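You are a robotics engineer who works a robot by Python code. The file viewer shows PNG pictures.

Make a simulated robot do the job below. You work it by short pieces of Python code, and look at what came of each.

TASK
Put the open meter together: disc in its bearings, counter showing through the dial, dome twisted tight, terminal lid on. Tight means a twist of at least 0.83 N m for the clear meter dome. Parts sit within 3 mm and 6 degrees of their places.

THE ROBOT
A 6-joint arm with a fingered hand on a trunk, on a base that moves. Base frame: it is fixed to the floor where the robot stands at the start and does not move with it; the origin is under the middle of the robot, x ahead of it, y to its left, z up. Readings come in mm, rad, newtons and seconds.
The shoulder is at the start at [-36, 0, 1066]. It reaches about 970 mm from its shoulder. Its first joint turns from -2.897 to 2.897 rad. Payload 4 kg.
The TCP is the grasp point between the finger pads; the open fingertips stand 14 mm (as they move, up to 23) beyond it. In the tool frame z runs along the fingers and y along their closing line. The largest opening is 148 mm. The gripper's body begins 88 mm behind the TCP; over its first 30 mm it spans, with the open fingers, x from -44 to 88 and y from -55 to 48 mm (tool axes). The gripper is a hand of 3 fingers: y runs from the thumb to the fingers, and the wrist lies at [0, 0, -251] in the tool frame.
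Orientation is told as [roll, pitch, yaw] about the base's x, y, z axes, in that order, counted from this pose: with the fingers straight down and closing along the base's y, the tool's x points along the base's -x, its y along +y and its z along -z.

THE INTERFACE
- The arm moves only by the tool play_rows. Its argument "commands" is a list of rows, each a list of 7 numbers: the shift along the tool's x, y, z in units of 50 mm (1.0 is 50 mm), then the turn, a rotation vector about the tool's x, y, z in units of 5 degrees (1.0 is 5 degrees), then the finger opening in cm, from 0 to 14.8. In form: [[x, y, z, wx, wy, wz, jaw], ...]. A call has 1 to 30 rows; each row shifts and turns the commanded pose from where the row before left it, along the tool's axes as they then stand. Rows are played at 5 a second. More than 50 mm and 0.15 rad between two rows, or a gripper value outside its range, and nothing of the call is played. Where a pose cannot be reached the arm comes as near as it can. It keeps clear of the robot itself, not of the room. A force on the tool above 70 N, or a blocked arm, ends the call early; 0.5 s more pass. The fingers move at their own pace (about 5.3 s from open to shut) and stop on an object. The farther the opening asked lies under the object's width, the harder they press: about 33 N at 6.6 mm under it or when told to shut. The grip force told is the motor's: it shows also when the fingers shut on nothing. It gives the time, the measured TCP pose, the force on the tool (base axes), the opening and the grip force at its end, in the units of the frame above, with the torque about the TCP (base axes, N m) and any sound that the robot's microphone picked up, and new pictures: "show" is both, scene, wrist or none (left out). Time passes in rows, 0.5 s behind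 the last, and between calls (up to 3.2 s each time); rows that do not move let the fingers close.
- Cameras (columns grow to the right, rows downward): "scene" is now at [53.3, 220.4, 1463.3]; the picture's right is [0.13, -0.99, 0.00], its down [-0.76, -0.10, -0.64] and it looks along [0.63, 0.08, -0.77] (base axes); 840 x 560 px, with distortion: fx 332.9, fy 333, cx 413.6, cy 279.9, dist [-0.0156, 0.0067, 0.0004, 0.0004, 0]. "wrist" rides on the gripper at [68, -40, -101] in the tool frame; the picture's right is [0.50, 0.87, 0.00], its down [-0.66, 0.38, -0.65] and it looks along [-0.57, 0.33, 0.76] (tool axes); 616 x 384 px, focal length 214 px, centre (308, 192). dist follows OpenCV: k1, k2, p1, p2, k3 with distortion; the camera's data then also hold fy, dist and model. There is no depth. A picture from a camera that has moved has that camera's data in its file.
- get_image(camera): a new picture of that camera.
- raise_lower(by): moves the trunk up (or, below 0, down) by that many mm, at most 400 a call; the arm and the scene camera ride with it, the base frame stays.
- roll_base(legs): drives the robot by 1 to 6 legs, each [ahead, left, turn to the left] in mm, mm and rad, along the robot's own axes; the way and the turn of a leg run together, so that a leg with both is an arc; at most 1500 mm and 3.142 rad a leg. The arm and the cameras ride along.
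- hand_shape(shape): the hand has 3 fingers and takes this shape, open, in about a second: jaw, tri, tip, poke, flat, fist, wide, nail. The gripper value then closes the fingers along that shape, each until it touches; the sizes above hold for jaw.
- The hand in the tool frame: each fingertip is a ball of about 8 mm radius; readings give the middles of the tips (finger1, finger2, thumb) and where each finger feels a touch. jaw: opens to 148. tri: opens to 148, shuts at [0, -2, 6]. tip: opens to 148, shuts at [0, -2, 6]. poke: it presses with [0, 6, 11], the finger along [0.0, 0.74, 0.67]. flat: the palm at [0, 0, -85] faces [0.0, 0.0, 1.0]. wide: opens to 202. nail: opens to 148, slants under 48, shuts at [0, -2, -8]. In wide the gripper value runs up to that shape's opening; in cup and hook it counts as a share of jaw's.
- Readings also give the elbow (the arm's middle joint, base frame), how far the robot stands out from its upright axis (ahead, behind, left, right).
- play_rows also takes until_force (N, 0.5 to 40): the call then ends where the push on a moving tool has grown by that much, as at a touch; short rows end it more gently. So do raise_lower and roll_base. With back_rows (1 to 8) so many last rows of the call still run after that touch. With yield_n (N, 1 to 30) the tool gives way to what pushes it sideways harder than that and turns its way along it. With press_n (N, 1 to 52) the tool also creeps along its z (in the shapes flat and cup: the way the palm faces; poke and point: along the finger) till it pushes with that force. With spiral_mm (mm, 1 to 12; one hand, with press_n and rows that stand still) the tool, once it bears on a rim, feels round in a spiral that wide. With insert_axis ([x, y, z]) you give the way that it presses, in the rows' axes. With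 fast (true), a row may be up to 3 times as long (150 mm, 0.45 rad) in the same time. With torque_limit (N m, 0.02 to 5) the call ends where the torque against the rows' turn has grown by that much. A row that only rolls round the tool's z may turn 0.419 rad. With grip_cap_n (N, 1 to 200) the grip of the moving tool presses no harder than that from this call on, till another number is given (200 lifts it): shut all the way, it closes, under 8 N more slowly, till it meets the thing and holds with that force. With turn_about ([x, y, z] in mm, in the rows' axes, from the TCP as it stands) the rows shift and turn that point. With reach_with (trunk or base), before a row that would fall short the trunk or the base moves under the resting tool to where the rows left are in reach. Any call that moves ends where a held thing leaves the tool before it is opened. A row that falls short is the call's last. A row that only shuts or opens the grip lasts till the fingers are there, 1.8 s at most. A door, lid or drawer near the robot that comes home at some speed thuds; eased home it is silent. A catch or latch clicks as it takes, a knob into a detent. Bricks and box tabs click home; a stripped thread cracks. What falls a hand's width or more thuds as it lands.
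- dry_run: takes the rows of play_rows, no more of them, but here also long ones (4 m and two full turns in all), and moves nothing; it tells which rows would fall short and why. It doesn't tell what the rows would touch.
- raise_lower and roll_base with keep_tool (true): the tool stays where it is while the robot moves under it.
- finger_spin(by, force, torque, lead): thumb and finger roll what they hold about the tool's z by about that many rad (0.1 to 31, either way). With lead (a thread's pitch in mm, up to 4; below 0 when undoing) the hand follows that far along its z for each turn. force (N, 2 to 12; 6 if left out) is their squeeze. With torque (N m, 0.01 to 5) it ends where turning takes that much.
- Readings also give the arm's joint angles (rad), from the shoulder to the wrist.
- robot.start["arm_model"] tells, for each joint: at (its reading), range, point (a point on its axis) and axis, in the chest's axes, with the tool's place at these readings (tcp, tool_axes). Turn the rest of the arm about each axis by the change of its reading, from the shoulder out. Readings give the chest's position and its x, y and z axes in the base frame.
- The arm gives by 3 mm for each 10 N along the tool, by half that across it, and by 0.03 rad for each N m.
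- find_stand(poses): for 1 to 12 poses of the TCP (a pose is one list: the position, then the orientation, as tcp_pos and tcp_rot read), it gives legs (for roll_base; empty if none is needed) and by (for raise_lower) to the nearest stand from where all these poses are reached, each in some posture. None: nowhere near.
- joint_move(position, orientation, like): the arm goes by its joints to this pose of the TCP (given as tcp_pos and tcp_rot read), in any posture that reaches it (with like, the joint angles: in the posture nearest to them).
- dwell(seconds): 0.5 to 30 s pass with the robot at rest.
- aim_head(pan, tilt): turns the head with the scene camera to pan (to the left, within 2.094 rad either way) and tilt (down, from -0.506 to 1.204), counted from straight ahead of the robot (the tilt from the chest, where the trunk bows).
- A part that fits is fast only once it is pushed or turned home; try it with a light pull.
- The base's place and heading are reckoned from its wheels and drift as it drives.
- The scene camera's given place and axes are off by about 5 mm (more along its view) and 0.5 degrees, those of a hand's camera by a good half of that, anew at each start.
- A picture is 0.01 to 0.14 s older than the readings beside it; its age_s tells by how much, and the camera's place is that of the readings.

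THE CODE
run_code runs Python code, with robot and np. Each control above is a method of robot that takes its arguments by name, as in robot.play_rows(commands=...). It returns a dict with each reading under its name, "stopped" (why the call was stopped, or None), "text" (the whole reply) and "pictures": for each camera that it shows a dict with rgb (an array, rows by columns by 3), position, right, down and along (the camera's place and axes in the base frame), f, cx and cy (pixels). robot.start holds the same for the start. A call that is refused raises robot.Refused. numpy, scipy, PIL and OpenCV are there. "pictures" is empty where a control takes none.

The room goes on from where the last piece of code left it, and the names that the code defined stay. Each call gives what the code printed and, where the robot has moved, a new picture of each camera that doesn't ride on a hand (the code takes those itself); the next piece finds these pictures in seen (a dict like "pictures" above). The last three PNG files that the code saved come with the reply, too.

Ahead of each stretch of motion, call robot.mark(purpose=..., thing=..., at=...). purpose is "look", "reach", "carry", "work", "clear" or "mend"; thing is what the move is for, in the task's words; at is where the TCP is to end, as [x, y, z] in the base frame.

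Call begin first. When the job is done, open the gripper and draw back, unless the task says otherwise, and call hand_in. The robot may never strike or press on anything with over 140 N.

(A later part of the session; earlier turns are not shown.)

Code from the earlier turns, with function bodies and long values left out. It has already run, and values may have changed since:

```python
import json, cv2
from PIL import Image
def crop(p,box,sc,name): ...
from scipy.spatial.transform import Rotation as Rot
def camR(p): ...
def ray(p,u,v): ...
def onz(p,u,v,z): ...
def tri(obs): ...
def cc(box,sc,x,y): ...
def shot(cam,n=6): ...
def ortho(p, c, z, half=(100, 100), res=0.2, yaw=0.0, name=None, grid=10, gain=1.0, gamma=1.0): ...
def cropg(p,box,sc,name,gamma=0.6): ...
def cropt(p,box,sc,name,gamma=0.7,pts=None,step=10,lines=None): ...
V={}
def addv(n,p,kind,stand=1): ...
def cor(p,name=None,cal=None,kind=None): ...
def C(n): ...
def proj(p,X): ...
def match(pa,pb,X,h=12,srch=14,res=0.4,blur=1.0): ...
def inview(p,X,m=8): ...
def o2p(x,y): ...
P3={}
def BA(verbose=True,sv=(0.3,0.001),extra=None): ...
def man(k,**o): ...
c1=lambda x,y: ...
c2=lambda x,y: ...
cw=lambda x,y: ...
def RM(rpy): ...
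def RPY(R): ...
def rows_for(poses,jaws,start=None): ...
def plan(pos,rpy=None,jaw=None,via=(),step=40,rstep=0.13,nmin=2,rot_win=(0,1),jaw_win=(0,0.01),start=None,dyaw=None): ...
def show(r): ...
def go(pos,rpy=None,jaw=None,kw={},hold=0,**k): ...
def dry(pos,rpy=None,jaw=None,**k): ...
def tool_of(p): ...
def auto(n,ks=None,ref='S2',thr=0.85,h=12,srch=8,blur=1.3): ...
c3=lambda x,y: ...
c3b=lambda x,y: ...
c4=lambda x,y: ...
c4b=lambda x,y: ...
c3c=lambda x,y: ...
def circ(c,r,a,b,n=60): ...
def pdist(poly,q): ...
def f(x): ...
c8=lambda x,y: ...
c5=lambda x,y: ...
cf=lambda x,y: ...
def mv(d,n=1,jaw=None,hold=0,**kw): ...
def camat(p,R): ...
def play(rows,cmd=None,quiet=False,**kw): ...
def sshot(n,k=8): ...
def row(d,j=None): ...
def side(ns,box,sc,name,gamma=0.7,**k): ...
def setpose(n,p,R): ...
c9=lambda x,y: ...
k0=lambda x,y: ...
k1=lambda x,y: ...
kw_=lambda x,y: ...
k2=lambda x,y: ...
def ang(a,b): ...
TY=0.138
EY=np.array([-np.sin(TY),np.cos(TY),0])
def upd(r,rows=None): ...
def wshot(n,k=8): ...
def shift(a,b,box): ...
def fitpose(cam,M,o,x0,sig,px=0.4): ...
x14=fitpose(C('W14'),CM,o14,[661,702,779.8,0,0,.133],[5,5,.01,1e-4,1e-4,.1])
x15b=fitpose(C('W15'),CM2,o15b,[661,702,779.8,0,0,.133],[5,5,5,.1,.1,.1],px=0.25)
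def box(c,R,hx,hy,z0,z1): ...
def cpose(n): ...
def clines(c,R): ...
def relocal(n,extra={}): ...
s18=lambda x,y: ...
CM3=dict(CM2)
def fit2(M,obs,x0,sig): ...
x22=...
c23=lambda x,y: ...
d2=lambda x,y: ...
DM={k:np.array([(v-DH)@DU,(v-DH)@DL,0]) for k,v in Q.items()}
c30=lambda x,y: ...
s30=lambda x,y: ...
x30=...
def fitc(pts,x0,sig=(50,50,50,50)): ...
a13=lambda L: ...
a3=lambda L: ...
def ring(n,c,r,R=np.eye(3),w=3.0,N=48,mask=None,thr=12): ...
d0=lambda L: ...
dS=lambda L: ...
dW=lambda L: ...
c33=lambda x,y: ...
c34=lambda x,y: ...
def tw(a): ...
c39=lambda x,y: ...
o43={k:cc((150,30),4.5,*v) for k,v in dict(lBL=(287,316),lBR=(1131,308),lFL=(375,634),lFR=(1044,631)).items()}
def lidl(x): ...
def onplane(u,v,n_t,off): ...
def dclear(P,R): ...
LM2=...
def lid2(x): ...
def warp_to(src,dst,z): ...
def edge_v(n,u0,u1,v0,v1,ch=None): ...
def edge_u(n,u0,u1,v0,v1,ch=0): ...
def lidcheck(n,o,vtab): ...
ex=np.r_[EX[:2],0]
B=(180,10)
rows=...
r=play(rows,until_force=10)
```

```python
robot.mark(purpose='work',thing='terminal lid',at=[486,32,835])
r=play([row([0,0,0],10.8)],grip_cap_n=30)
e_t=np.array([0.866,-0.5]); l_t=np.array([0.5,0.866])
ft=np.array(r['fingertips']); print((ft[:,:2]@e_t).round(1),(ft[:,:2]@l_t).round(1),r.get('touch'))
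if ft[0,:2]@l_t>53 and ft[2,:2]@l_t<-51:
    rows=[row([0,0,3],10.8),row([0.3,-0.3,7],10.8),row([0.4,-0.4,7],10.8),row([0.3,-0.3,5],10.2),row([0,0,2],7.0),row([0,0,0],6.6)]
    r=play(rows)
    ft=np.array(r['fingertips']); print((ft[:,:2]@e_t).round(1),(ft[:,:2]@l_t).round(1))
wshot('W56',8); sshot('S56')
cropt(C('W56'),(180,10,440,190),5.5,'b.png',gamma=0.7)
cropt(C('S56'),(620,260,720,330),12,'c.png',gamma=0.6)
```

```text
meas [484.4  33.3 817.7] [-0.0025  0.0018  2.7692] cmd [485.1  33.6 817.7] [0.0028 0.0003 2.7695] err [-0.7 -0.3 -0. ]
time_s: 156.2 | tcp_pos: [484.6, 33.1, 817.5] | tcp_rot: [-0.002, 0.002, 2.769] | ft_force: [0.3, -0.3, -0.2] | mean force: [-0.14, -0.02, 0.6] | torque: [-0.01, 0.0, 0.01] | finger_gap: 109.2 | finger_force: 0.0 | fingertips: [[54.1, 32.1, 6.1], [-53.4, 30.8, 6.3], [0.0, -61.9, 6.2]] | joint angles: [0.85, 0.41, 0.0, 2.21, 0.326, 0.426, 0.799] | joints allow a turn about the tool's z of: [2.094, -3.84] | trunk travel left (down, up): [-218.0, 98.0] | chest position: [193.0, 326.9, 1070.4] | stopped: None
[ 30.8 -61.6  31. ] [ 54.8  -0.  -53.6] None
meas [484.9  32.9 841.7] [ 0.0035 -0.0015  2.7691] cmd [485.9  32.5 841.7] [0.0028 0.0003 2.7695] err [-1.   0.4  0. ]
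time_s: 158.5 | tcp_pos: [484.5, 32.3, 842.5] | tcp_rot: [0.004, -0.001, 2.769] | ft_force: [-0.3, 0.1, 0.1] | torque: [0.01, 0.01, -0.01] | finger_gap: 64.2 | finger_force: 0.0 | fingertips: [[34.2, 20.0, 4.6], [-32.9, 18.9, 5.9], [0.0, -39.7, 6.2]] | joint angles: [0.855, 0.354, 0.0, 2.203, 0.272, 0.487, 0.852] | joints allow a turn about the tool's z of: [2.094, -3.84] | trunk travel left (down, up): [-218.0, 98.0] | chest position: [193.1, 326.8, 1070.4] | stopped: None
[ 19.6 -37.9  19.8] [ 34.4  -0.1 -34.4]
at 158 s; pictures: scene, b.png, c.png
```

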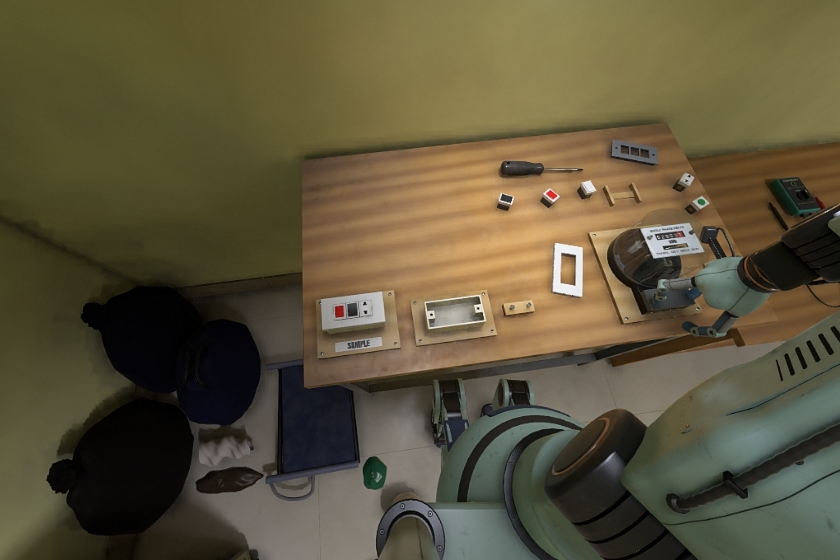

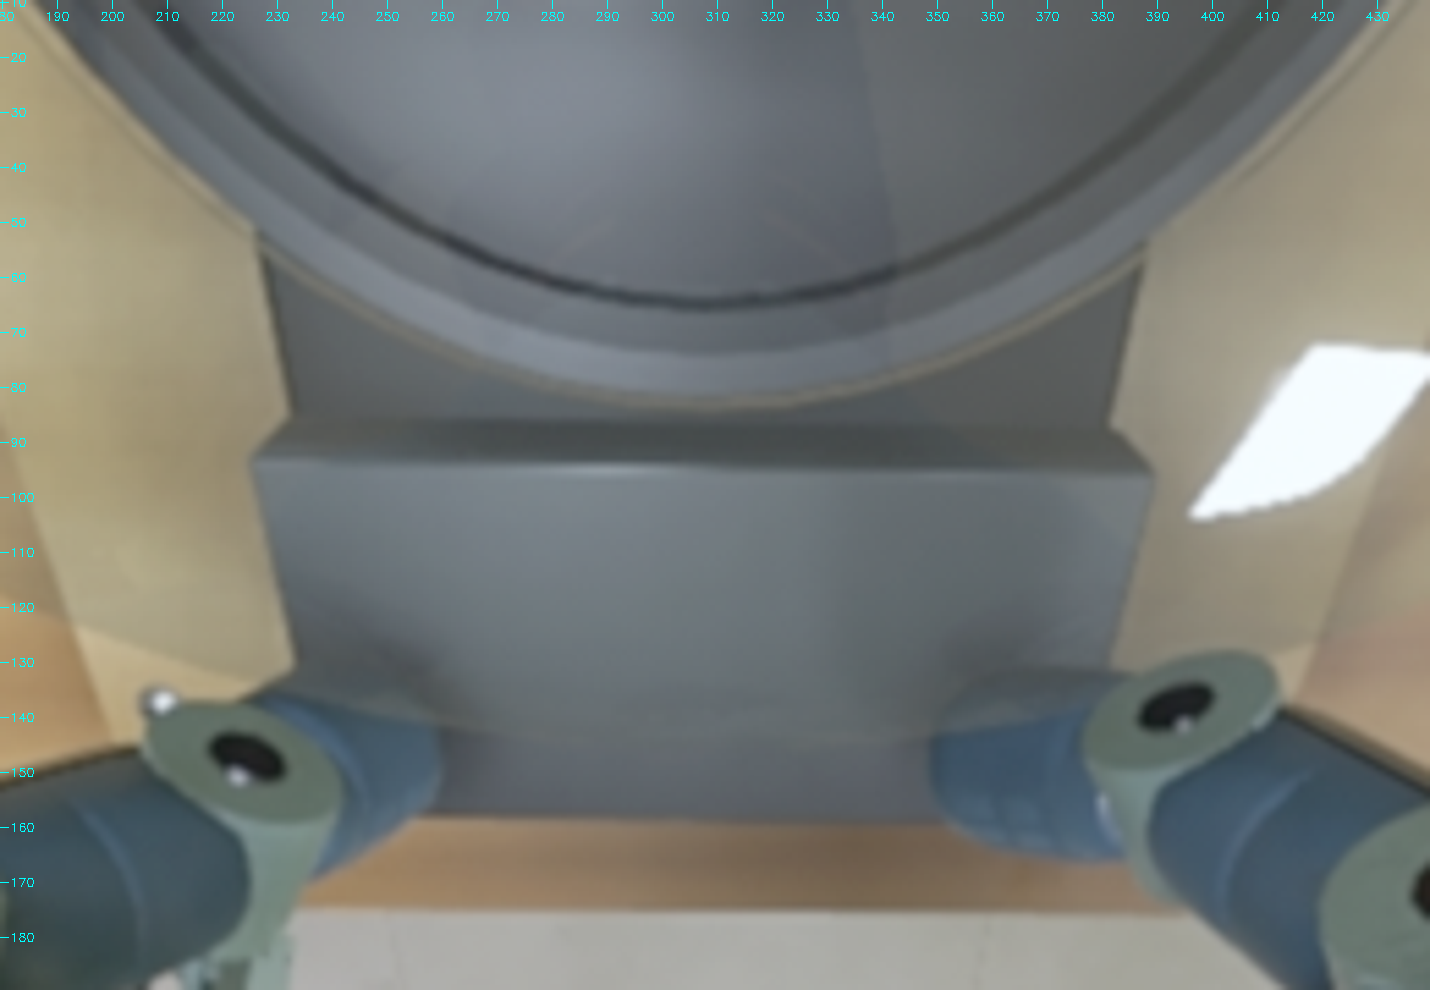

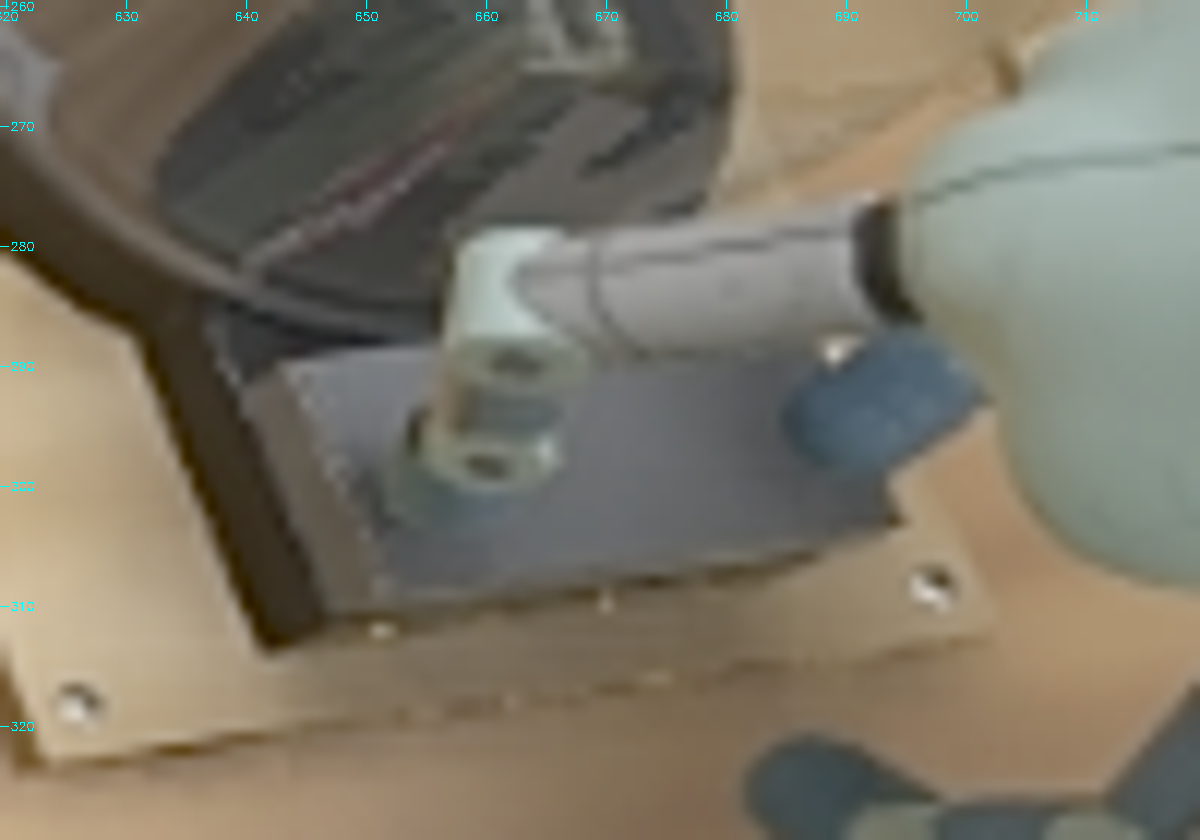

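```python
rows=[row(1.3*ex+[0,0,-2]),row(1.2*ex+[0,0,-2.5])]+[row([0,0,-2])]*6+[row([0,0,-1.3])]*3+[row([0,0,0])]*2
r=play(rows,until_force=35); print(r['text'])
wshot('W57',8); sshot('S57')
cropt(C('W57'),(180,10,440,190),5.5,'b.png',gamma=0.7)
cropt(C('S57'),(620,260,720,330),12,'c.png',gamma=0.6)
```

```text
meas [487.8  31.  839.7] [0.0019 0.0168 2.7747] cmd [488.1  33.  821.3] [0.0028 0.0003 2.7695] err [-0.3 -2.  18.4]
time_s: 160.7 | tcp_pos: [487.5, 31.2, 840.5] | tcp_rot: [0.002, 0.017, 2.774] | ft_force: [-1.0, 0.0, 7.8] | torque: [-0.29, -0.19, -0.02] | finger_gap: 65.1 | finger_force: 0.0 | fingertips: [[38.5, 18.6, 7.1], [-34.6, 20.0, 5.9], [-0.5, -42.3, 6.1]] | touch: [[36.4, 24.4, 15.6], -, -] | joint angles: [0.857, 0.358, 0.0, 2.204, 0.307, 0.468, 0.813] | joints allow a turn about the tool's z of: [2.094, -3.84] | trunk travel left (down, up): [-219.0, 98.0] | chest position: [192.6, 327.3, 1070.2] | heard: snap | stopped in row 9: the force on the tool changed by as much as was asked; the commanded pose now lies on the row's line, as far along as the tool got | stopped: stopped in row 9: the force on the tool changed by as much as was asked; the commanded pose now lies on the row's line, as far along as the tool got
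time_s: 160.7
tcp_pos: [487.5, 31.2, 840.5]
tcp_rot: [0.002, 0.017, 2.774]
ft_force: [-1.0, 0.0, 7.8]
torque: [-0.29, -0.19, -0.02]
finger_gap: 65.1
finger_force: 0.0
shape: tri
fingertips: [[38.5, 18.6, 7.1], [-34.6, 20.0, 5.9], [-0.5, -42.3, 6.1]]
touch: [[36.4, 24.4, 15.6], -, -]
joint angles: [0.857, 0.358, 0.0, 2.204, 0.307, 0.468, 0.813]
elbow: [387.0, 198.1, 1378.7]
joints allow a turn about the tool's z of: [2.094, -3.84]
trunk travel left (down, up): [-219.0, 98.0]
robot x, y, heading: [262.3, 326.8, -0.001]
stands out: [335.0, 305.0, 335.0, 358.0]
chest position: [192.6, 327.3, 1070.2]
chest axes: [[0.9852, -0.0017, -0.1712], [0.0016, 1.0, -0.0005], [0.1712, 0.0002, 0.9852]]
head pan, tilt: [-0.002, 1.182]
heard: snap
stopped in row 9: the force on the tool changed by as much as was asked; the commanded pose now lies on the row's line, as far along as the tool got
at 161 s; pictures: scene, b.png, c.png
```

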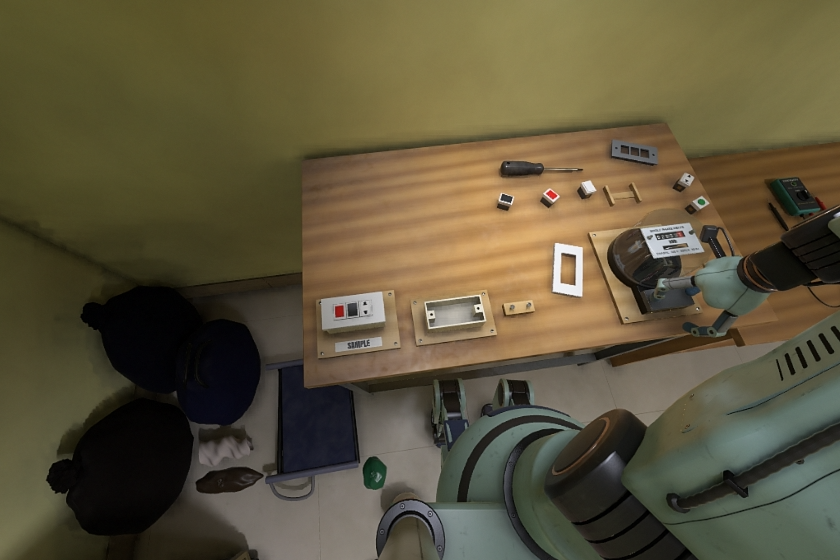

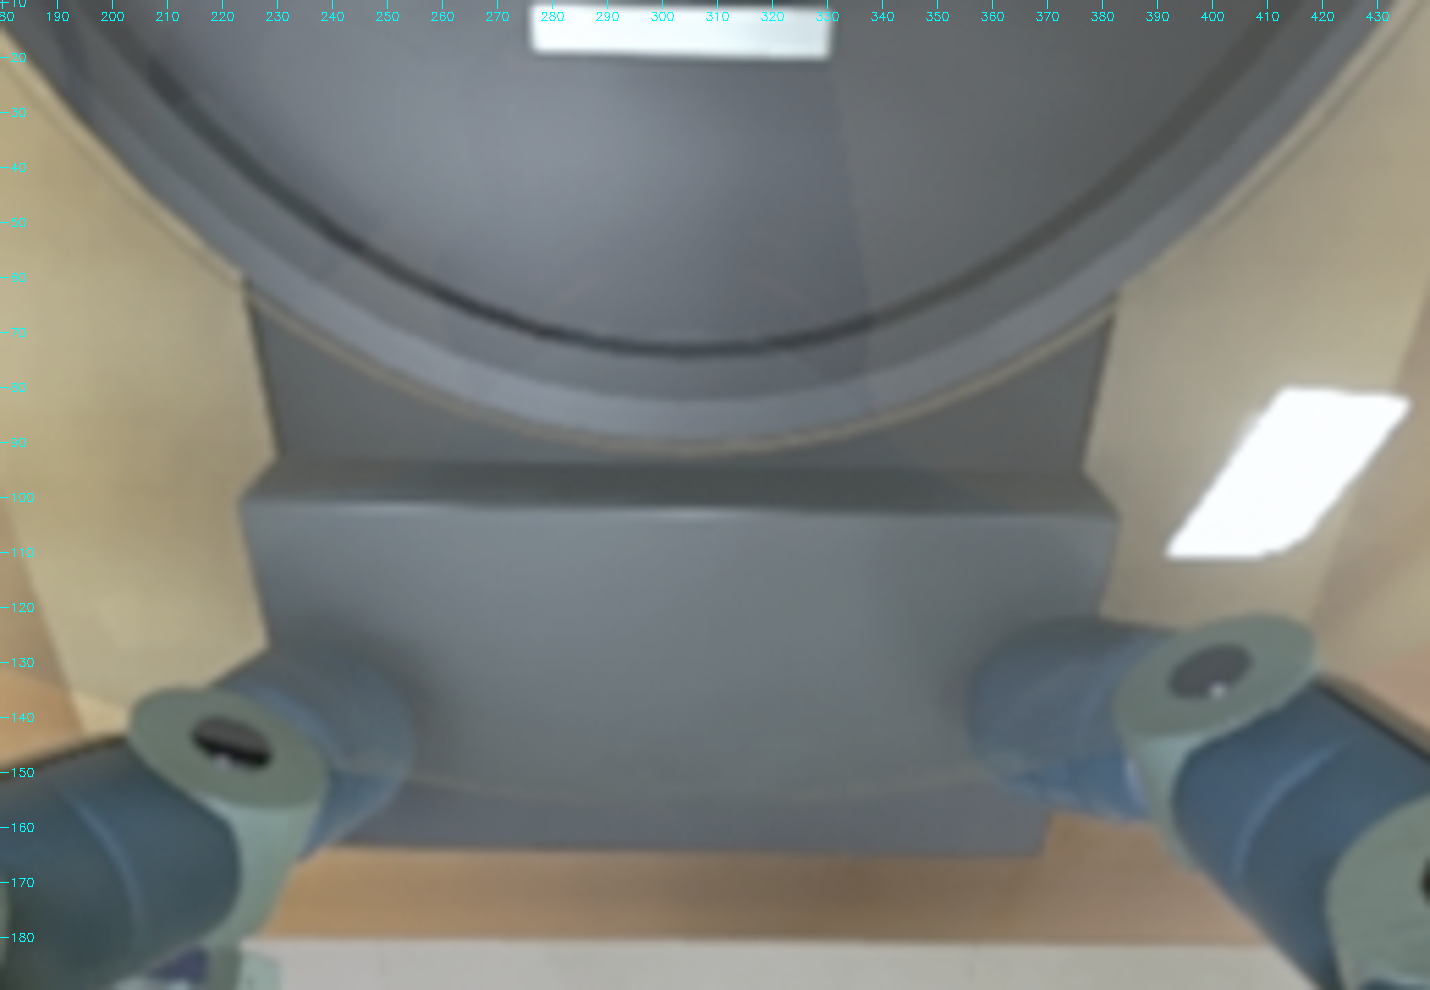

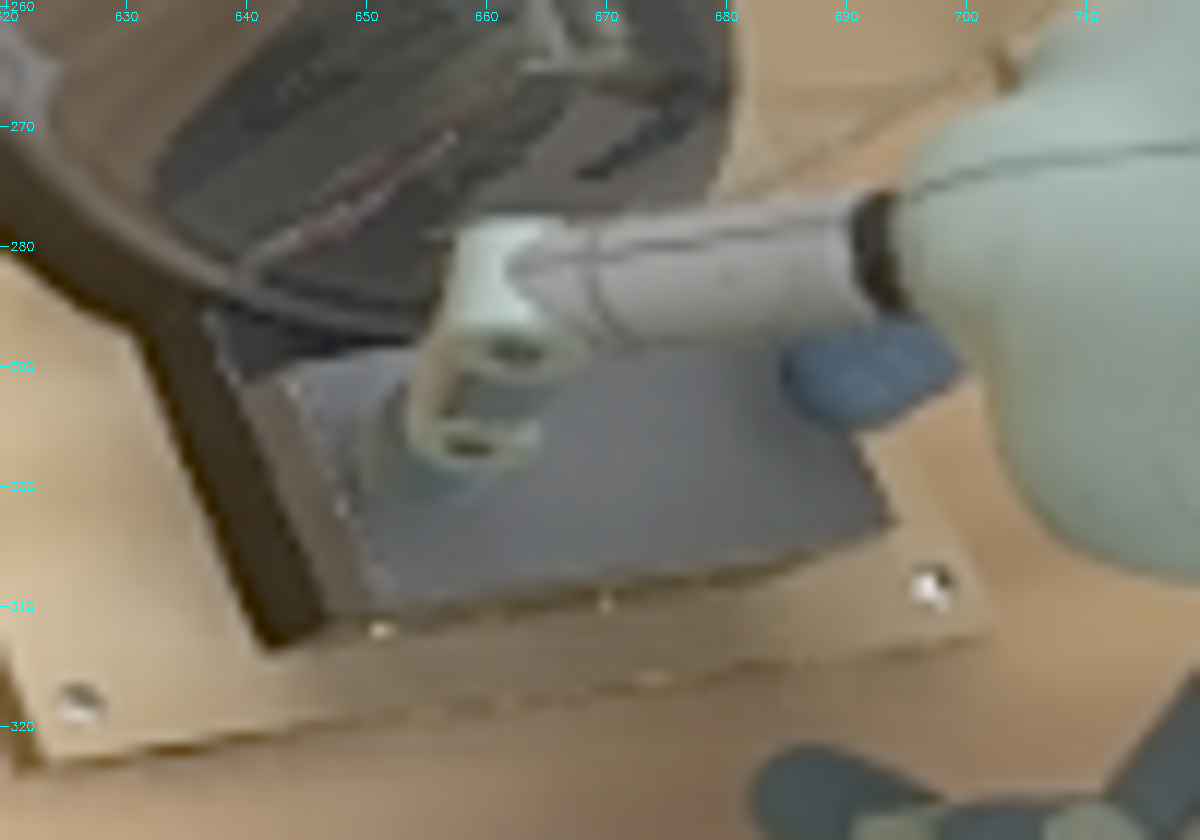

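```python
for n,o in (('W56',dict(lBL=(248,458),lBR=(1156,473),bBL=(291,415),bBR=(1117,430))),('W57',dict(lBL=(237,501),lBR=(1120,517),bBL=(277,457),bBR=(1084,472),lFR=(1041,856)))):
    x=fitpose(C(n),LM2,{k:cc(B,5.5,*v) for k,v in o.items()},[507,34,821,0,0,TY],[5,5,3,.01,.01,.2])
    ys=[(onz(C(n),*edge_u(n,218,240,v-1,v+2),807.5)[:2]-onz(C(n),*edge_u(n,372,394,v-1,v+2),807.5)[:2])@EY[:2] for v in (70,76,82)]
    dz=(C(n)['position'][2]-807.5)*(87.1/np.mean(ys)-1); print(n,np.round(ys,2),'lid top',x[2]+dz)
import linecache
print(go.__code__.co_filename, lidcheck.__code__.co_filename)
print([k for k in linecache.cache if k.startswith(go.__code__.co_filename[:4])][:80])
```

```text
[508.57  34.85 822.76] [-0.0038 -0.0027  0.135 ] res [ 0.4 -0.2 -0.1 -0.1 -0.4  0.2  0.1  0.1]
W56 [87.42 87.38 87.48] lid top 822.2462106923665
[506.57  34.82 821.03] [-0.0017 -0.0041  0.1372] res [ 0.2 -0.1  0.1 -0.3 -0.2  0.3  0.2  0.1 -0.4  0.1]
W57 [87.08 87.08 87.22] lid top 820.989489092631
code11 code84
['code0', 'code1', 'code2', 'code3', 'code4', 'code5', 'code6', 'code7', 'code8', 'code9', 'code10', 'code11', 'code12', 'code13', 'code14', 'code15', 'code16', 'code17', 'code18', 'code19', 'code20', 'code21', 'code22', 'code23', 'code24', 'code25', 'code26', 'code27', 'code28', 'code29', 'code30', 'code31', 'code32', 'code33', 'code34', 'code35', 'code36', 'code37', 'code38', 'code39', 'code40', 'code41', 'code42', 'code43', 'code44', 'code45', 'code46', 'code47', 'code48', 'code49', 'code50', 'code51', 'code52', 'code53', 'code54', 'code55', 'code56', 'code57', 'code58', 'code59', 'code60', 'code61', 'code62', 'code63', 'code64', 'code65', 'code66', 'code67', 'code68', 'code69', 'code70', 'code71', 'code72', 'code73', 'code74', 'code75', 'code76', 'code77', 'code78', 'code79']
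at 161 s; pictures: none, as the robot has not moved
```

```python
for n in ['W%d'%i for i in range(16,40)]:
    p,R=tool_of(V[n]); print(n,p.round(0),RPY(R).round(2))
def sheet(ns,name,cols=3):
    ims=[]
    for n in ns:
        im=(255*(V[n]['rgb']/255.)**0.75).astype(np.uint8).copy(); cv2.putText(im,n,(5,20),0,0.7,(0,255,255),2); ims.append(im)
    Image.fromarray(np.vstack([np.hstack(ims[i:i+cols]) for i in range(0,len(ims),cols)])).save(name)
sheet(['W13','W17','W18','W19','W20','W21','W22','W23','W26'],'a.png')
sheet(['W27','W28','W29','W30','W31','W32','W33','W34','W37'],'b.png')
print({k:np.round(v,1).tolist() for k,v in P3.items()})
```

```text
W16 [668. 703. 814.] [-0.    0.   -1.43]
W17 [668. 703. 814.] [-0.    0.   -1.43]
W18 [617.  54. 926.] [-0.08 -0.01 -1.43]
W19 [618.  51. 917.] [-0.08 -0.01 -1.43]
W20 [618.  50. 905.] [-0.08 -0.01 -1.43]
W21 [618.  50. 900.] [-0.08 -0.01 -1.43]
W22 [618.  50. 915.] [-0.08 -0.01 -1.43]
W23 [630. 344. 813.] [ 0.   -0.    2.66]
W24 [631. 346. 796.] [0.   0.   2.67]
W25 [632. 346. 794.] [0.   0.   2.67]
W26 [632. 346. 810.] [ 0.   -0.    2.66]
W27 [616.  50. 916.] [-0.01  0.   -1.45]
W28 [616.  49. 902.] [-0.01  0.   -1.45]
W29 [617.  49. 899.] [-0.01  0.   -1.45]
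W30 [616.  51. 930.] [-0.01  0.   -1.45]
W31 [815. 464. 898.] [-0.   -0.    0.52]
W32 [816. 463. 854.] [-0.   -0.    0.52]
W33 [601.  48. 979.] [ 0.   -0.    0.52]
W34 [602.  48. 896.] [ 0.   -0.    0.52]
W35 [602.  49. 892.] [-0.   -0.    0.52]
W36 [599.  47. 885.] [ 0.   -0.   -0.86]
W37 [601.  48. 884.] [ 0.   -0.   -1.05]
W38 [600.  48. 927.] [ 0.   -0.   -1.05]
W39 [716. 664. 823.] [-0.01  0.   -1.12]
{'dA': [695.9, 361.1, 781.1], 'dB': [666.4, 305.2, 781.2], 'dC': [578.1, 351.2, 780.7], 'dD': [607.8, 406.9, 781.4], 'dM': [639.5, 358.5, 780.6], 'mBL': [665.1, 133.7, 788.1], 'mBR': [685.7, -17.0, 788.7], 'mFL': [478.9, 107.1, 789.6], 'mFR': [495.6, -44.3, 787.9], 'b1': [508.3, 531.7, 787.3], 'b2': [534.6, 386.6, 780.0], 'b3': [427.5, 520.6, 788.9], 'b4': [447.0, 378.5, 789.3], 's1': [524.9, 581.9, 788.9], 's2': [421.7, 567.9, 788.9], 's3': [402.9, 709.3, 788.2], 'sL': [421.4, 639.5, 788.3], 'w1': [644.4, 222.0, 789.8], 'w2': [633.9, 165.5, 789.6], 'w3': [519.6, 188.3, 789.4], 'w4': [530.2, 246.4, 790.3], 't1': [504.6, 60.9, 812.7], 't4': [513.0, 0.9, 812.2], 'cR': [666.9, 661.9, 781.9], 'st': [524.5, -107.4, 779.7], 'pinR': [616.0, 7.9, 893.3], 'pinL': [604.5, 90.8, 892.4], 'shR': [615.6, 7.8, 857.7], 'shL': [604.1, 91.0, 858.6], 'hub': [554.4, -130.5, 824.1], 'fkN': [566.4, 42.9, 852.6], 'fkF': [624.3, 51.3, 853.6], 'skN': [537.4, -134.5, 824.8], 'skF': [594.2, -125.3, 825.5], 'coreA': [586.6, 69.7, 833.7], 'coreB': [612.3, 73.0, 834.5], 'coreC': [619.1, 26.5, 834.5], 'coreD': [593.2, 22.2, 833.4], 'lowA': [569.8, 67.2, 832.7], 'lowB': [579.0, 69.0, 834.8], 'tA1': [496.7, 63.2, 817.2], 'tA2': [499.4, 43.4, 817.0], 'tA3': [502.1, 23.3, 816.7], 'tB1': [510.6, 65.3, 816.8], 'tB2': [513.3, 45.2, 816.6], 'tB3': [516.1, 25.2, 816.4], 'bdBR': [695.9, -24.7, 788.7], 'stFL':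 [521.9, -105.2, 784.3], 'stBL': [600.9, -94.6, 783.0], 'Hc': [808.8, 10.8, 790.3], 'tB4': [518.9, 5.2, 816.4], 'tA4': [504.7, 2.9, 815.5], 'sLug1': [535.7, -125.8, 831.7], 'sLug2': [536.7, -135.3, 836.0], 'mLug1': [567.7, 48.5, 853.5], 'mLug2': [569.3, 37.7, 855.7], 'sPl': [533.1, -133.7, 824.0], 'mPl': [563.7, 42.8, 851.2], 'bdBL': [673.2, 143.3, 787.3], 'tcBL': [519.8, 77.4, 817.5], 'tcBR': [530.6, -1.2, 817.1], 'tcFL': [486.9, 72.0, 815.7], 'tcFR': [497.6, -7.6, 815.0], 'chR': [666.6, 661.1, 782.5], 'chL': [655.3, 744.2, 782.5], 'cBL': [666.9, 735.3, 802.2], 'cBR': [675.4, 672.3, 802.1], 'cFL': [646.9, 732.1, 801.1], 'cFR': [655.0, 668.5, 801.6], 'lBL': [741.3, 724.5, 792.5], 'lBR': [779.1, 646.5, 792.7], 'lFL': [705.9, 707.0, 791.2], 'lFR': [743.1, 629.1, 791.7], 's1b': [524.4, 582.6, 789.2], 'b1b': [506.6, 531.2, 789.1], 'b2b': [525.9, 390.5, 789.2], 'dA_': [695.6, 359.0, 780.5], 'dB_': [667.4, 305.8, 780.1], 'dC_': [578.4, 350.8, 779.8], 'dD_': [607.3, 405.8, 780.7], 'dhL': [670.0, 328.1, 782.1], 'dhR': [595.6, 366.9, 780.8], 'on_dA': [562.1, 93.1, 885.4], 'on_dB': [624.9, 101.3, 885.6], 'on_dC': [638.3, 3.0, 885.3], 'on_dD': [576.0, -5.6, 885.1], 'on_dhL': [604.4, 90.8, 885.5], 'on_dhR': [615.3, 8.1, 885.2], 'on_wA': [600.0, 75.9, 885.4], 'on_wB': [612.5, 77.8, 885.5], 'on_wC': [620.3, 23.0, 885.3], 'on_wD': [607.5, 21.1, 885.2], 'on_sA': [579.4, 69.4, 885.3], 'on_sB': [587.1, 70.4, 885.4], 'on_sC': [593.7, 22.7, 885.2], 'on_sD': [585.9, 21.8, 885.2]}
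at 161 s; pictures: a.png, b.png
```

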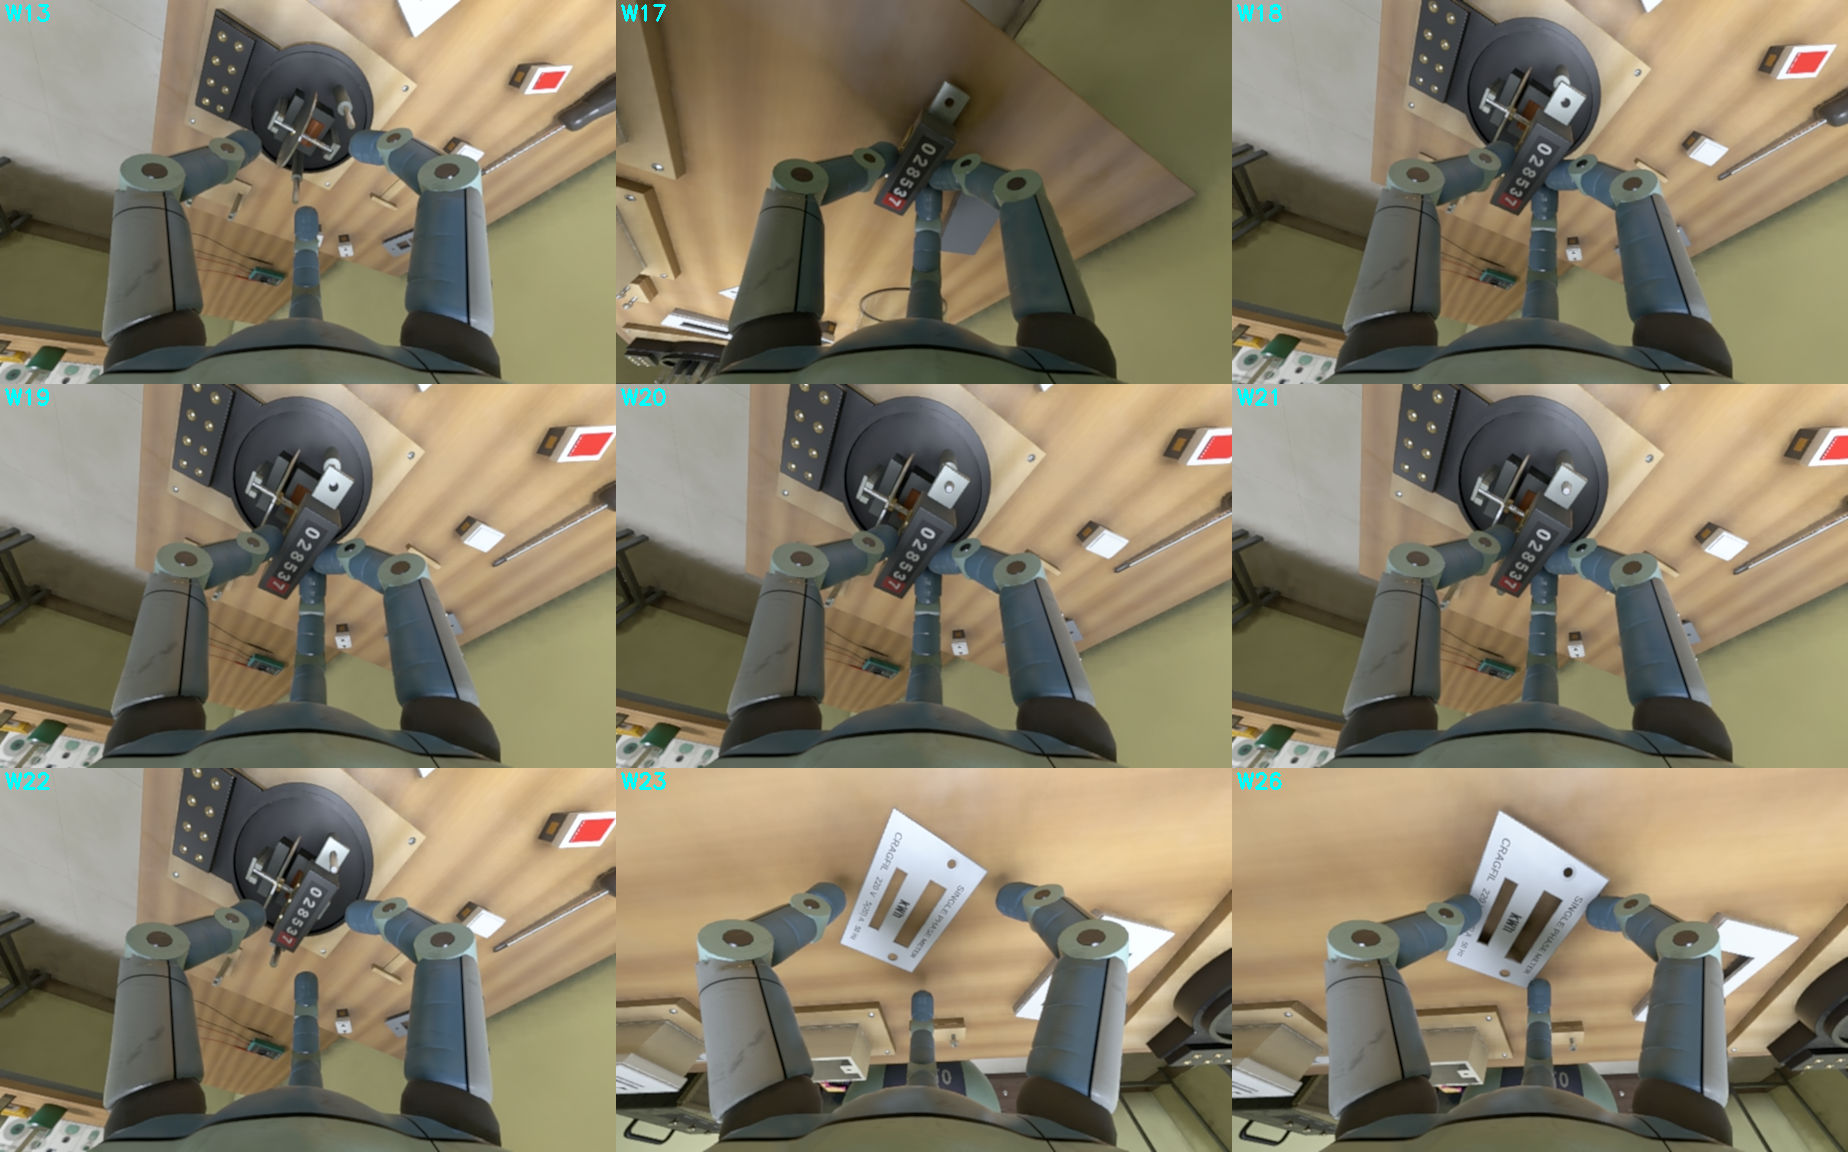

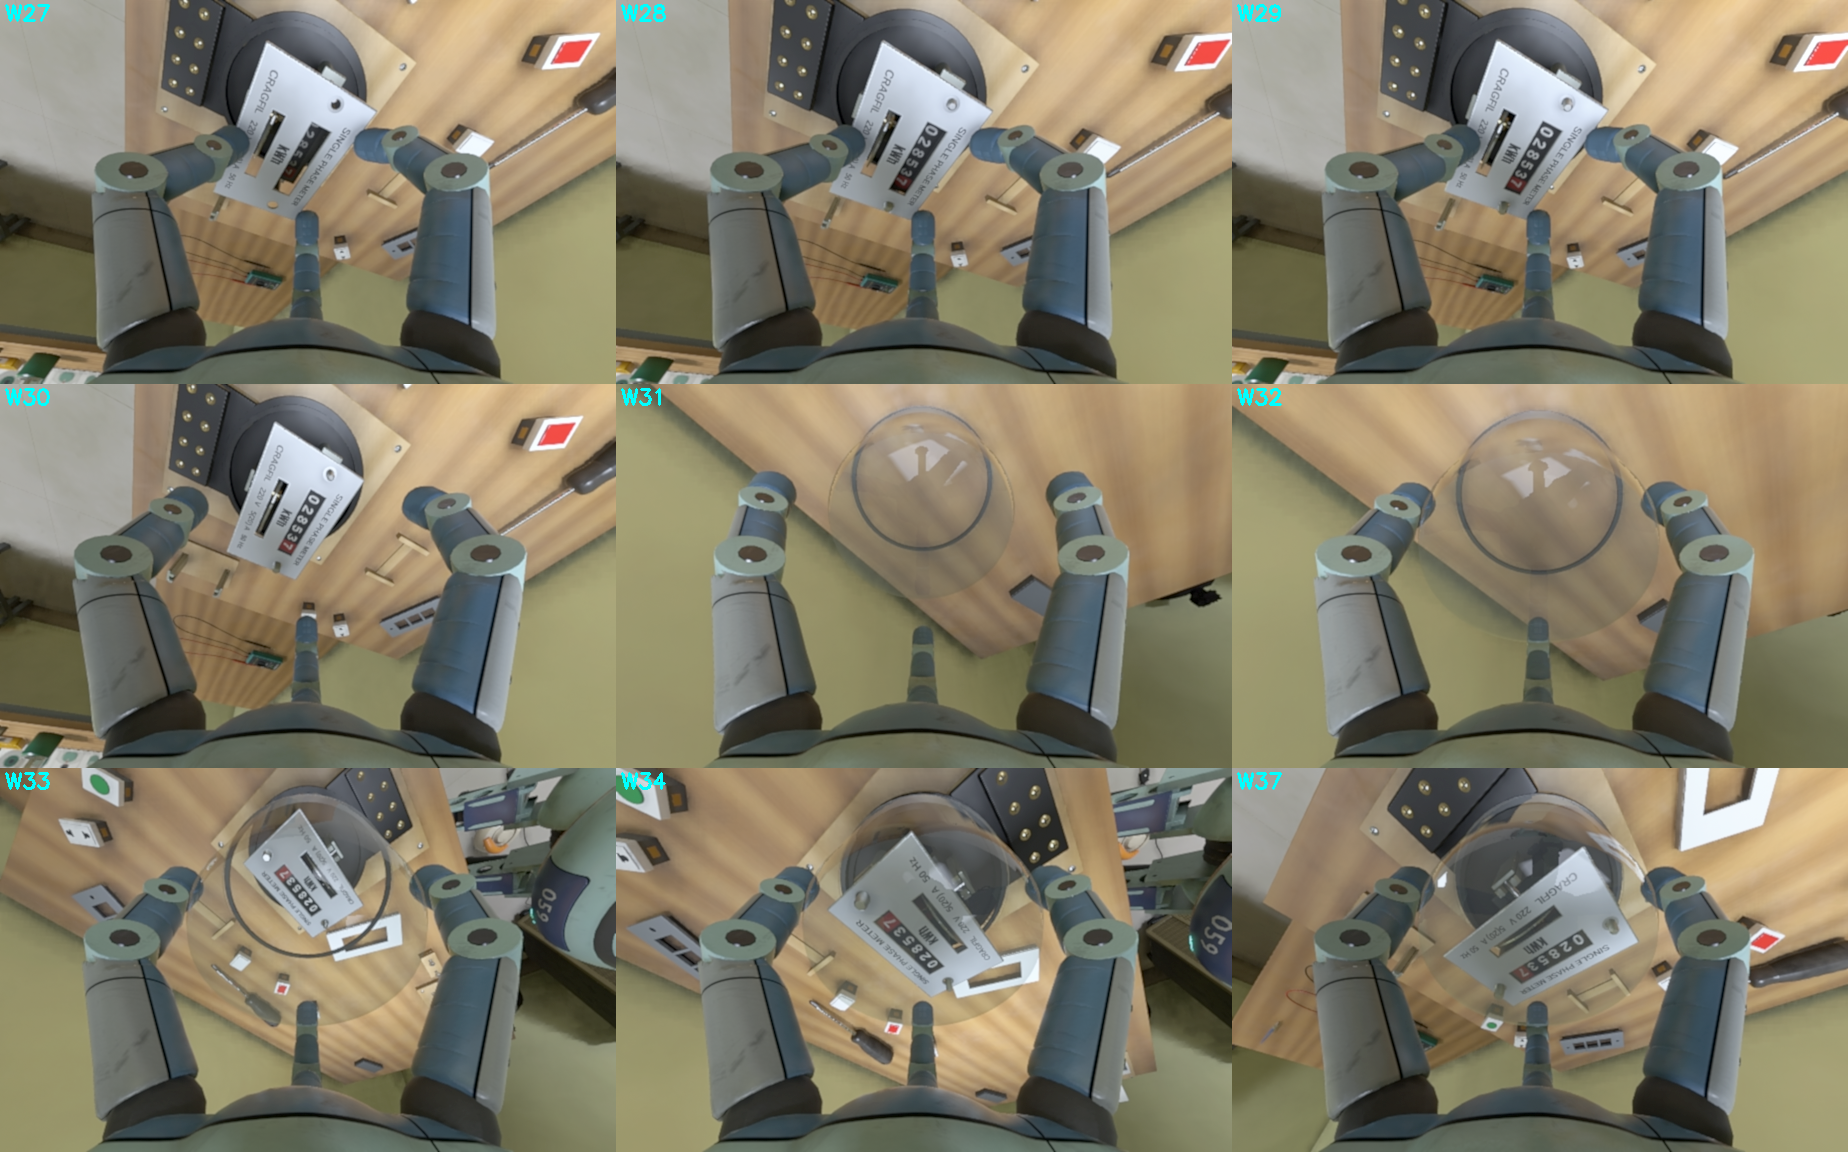

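```python
print('counter',x22.round(3),'dial',x30.round(3)); print({k:np.round(v,1).tolist() for k,v in CM3.items()}); print({k:np.round(v,1).tolist() for k,v in DM.items()})
print(x14.round(2),x15b.round(2))
cropt(C('W22'),(250,50,370,215),6.5,'a.png',gamma=0.55)
cropt(C('W14'),(250,60,370,225),6.5,'b.png',gamma=0.55)
side(['S14','S22','S30'],(620,205,715,275),6,'c.png',gamma=0.6)
```

```text
counter [609.874  49.734 860.299   0.014   0.014   0.138] dial [609.857  49.49  885.347   0.003  -0.003   0.135]
{'d0': [0.2, 21.3, 22.0], 'd2': [-0.0, 12.6, 22.0], 'd8': [0.1, 4.1, 22.0], 'd5': [0.4, -4.9, 22.0], 'd3': [0.4, -13.7, 22.0], 'd7': [0.0, -22.2, 22.0], 'chL': [0.0, 42.0, 1.5], 'cBL': [10.3, 32.1, 22.0], 'cFL': [-10.1, 32.0, 22.0], 'cFR': [-10.5, -32.2, 22.0], 'cBR': [10.4, -31.4, 22.0], 'eF': [-8.2, 50.3, 2.8], 'eB': [8.2, 50.3, 2.8]}
{'dA': [-41.4, 49.6, 0.0], 'dB': [21.9, 49.3, 0.0], 'dC': [22.0, -49.9, 0.0], 'dD': [-41.0, -50.0, 0.0], 'dhL': [0.1, 41.7, 0.0], 'dhR': [-0.1, -41.7, 0.0], 'wA': [-6.2, 27.5, 0.0], 'wB': [6.4, 27.7, 0.0], 'wC': [6.8, -27.6, 0.0], 'wD': [-6.1, -27.8, 0.0], 'sA': [-27.5, 23.8, 0.0], 'sB': [-19.7, 23.8, 0.0], 'sC': [-19.6, -24.4, 0.0], 'sD': [-27.5, -24.2, 0.0]}
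[661.3  701.96 779.8    0.     0.     0.13] [662.36 701.19 780.33   0.01  -0.08   0.14]
at 161 s; pictures: a.png, b.png, c.png
```

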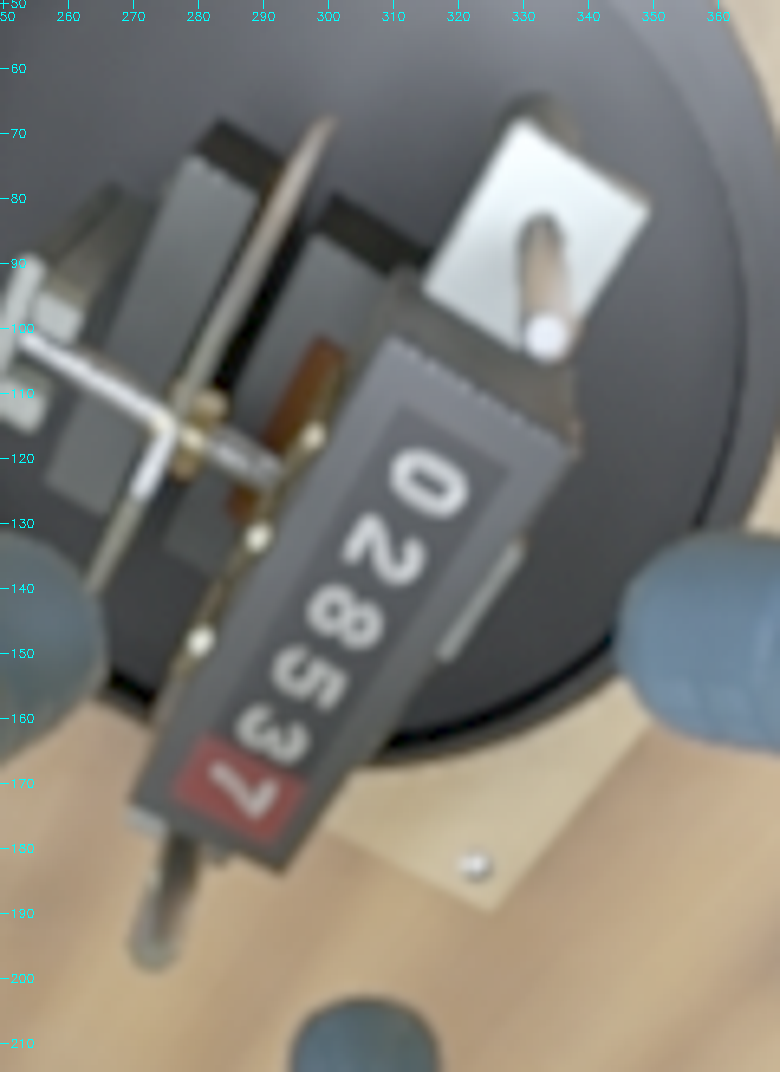

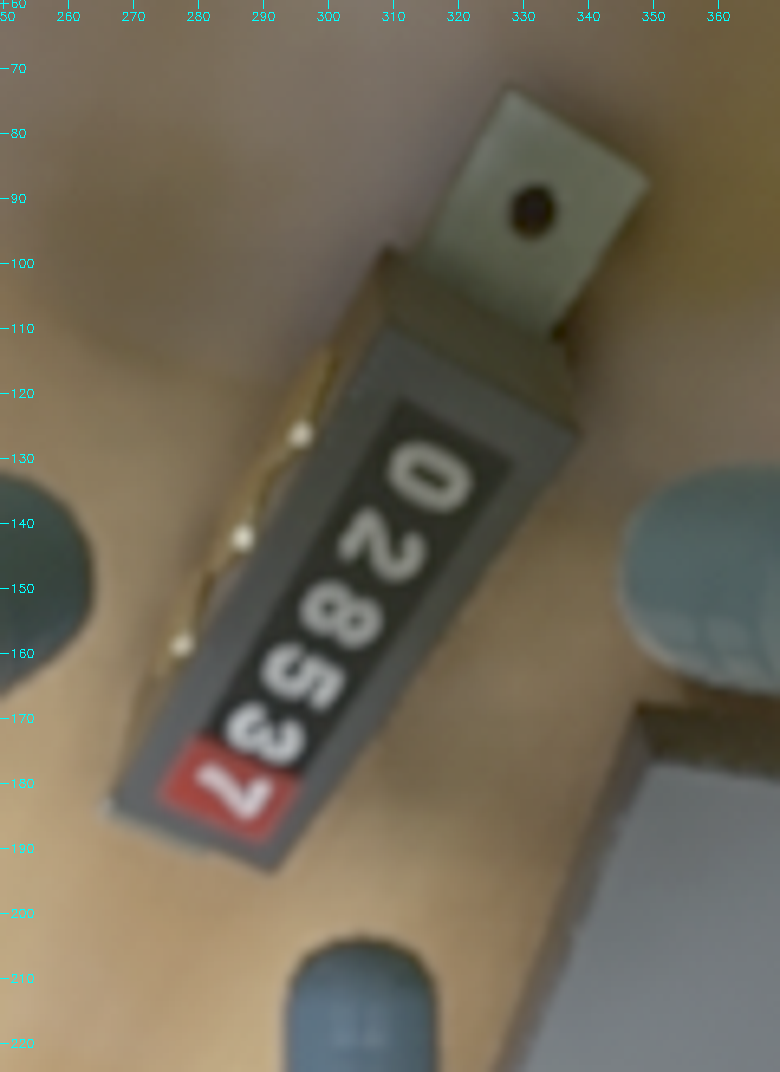

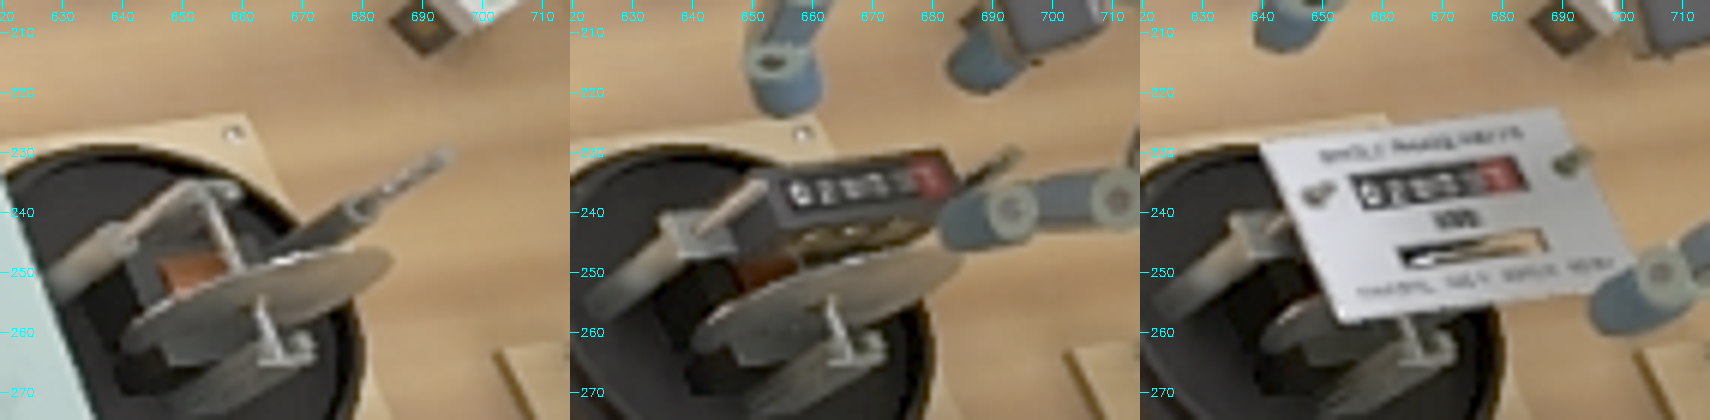

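```python
Rd=Rot.from_euler('xyz',x30[3:]).as_matrix()
def dialview(n,z=0.0,res=0.1,xr=(-46,26),yr=(-54,54),x=None):
    x=x30 if x is None else x; R_=Rot.from_euler('xyz',x[3:]).as_matrix()
    xs=np.arange(xr[1],xr[0],-res); ys=np.arange(yr[1],yr[0],-res); Xg,Yg=np.meshgrid(xs,ys,indexing='ij')
    Pw=np.stack([Xg,Yg,np.full_like(Xg,z)],-1).reshape(-1,3)@R_.T+x[:3]
    uv=proj(C(n),Pw).reshape(*Xg.shape,2).astype(np.float32)
    return cv2.remap(V[n]['rgb'].astype(np.float32),uv[...,0],uv[...,1],cv2.INTER_CUBIC)
ims=[]
for n in ('W29','W30','W34','W37'):
    im=np.clip(dialview(n,res=0.125),0,255); im=(255*(im/255)**0.8).astype(np.uint8); cv2.putText(im,n,(5,20),0,0.7,(0,255,255),2); ims.append(im); print(n,(Rd.T@(np.array(C(n)['position'])-x30[:3])).round(1))
Image.fromarray(np.vstack([np.hstack(ims[:2]),np.hstack(ims[2:])])).save('a.png')
```

```text
W29 [-28.6  68.5 116. ]
W30 [-29.6  70.1 147. ]
W34 [-57.4 -61.8 112.3]
W37 [-70.8  49.2 100.7]
at 161 s; pictures: a.png
```

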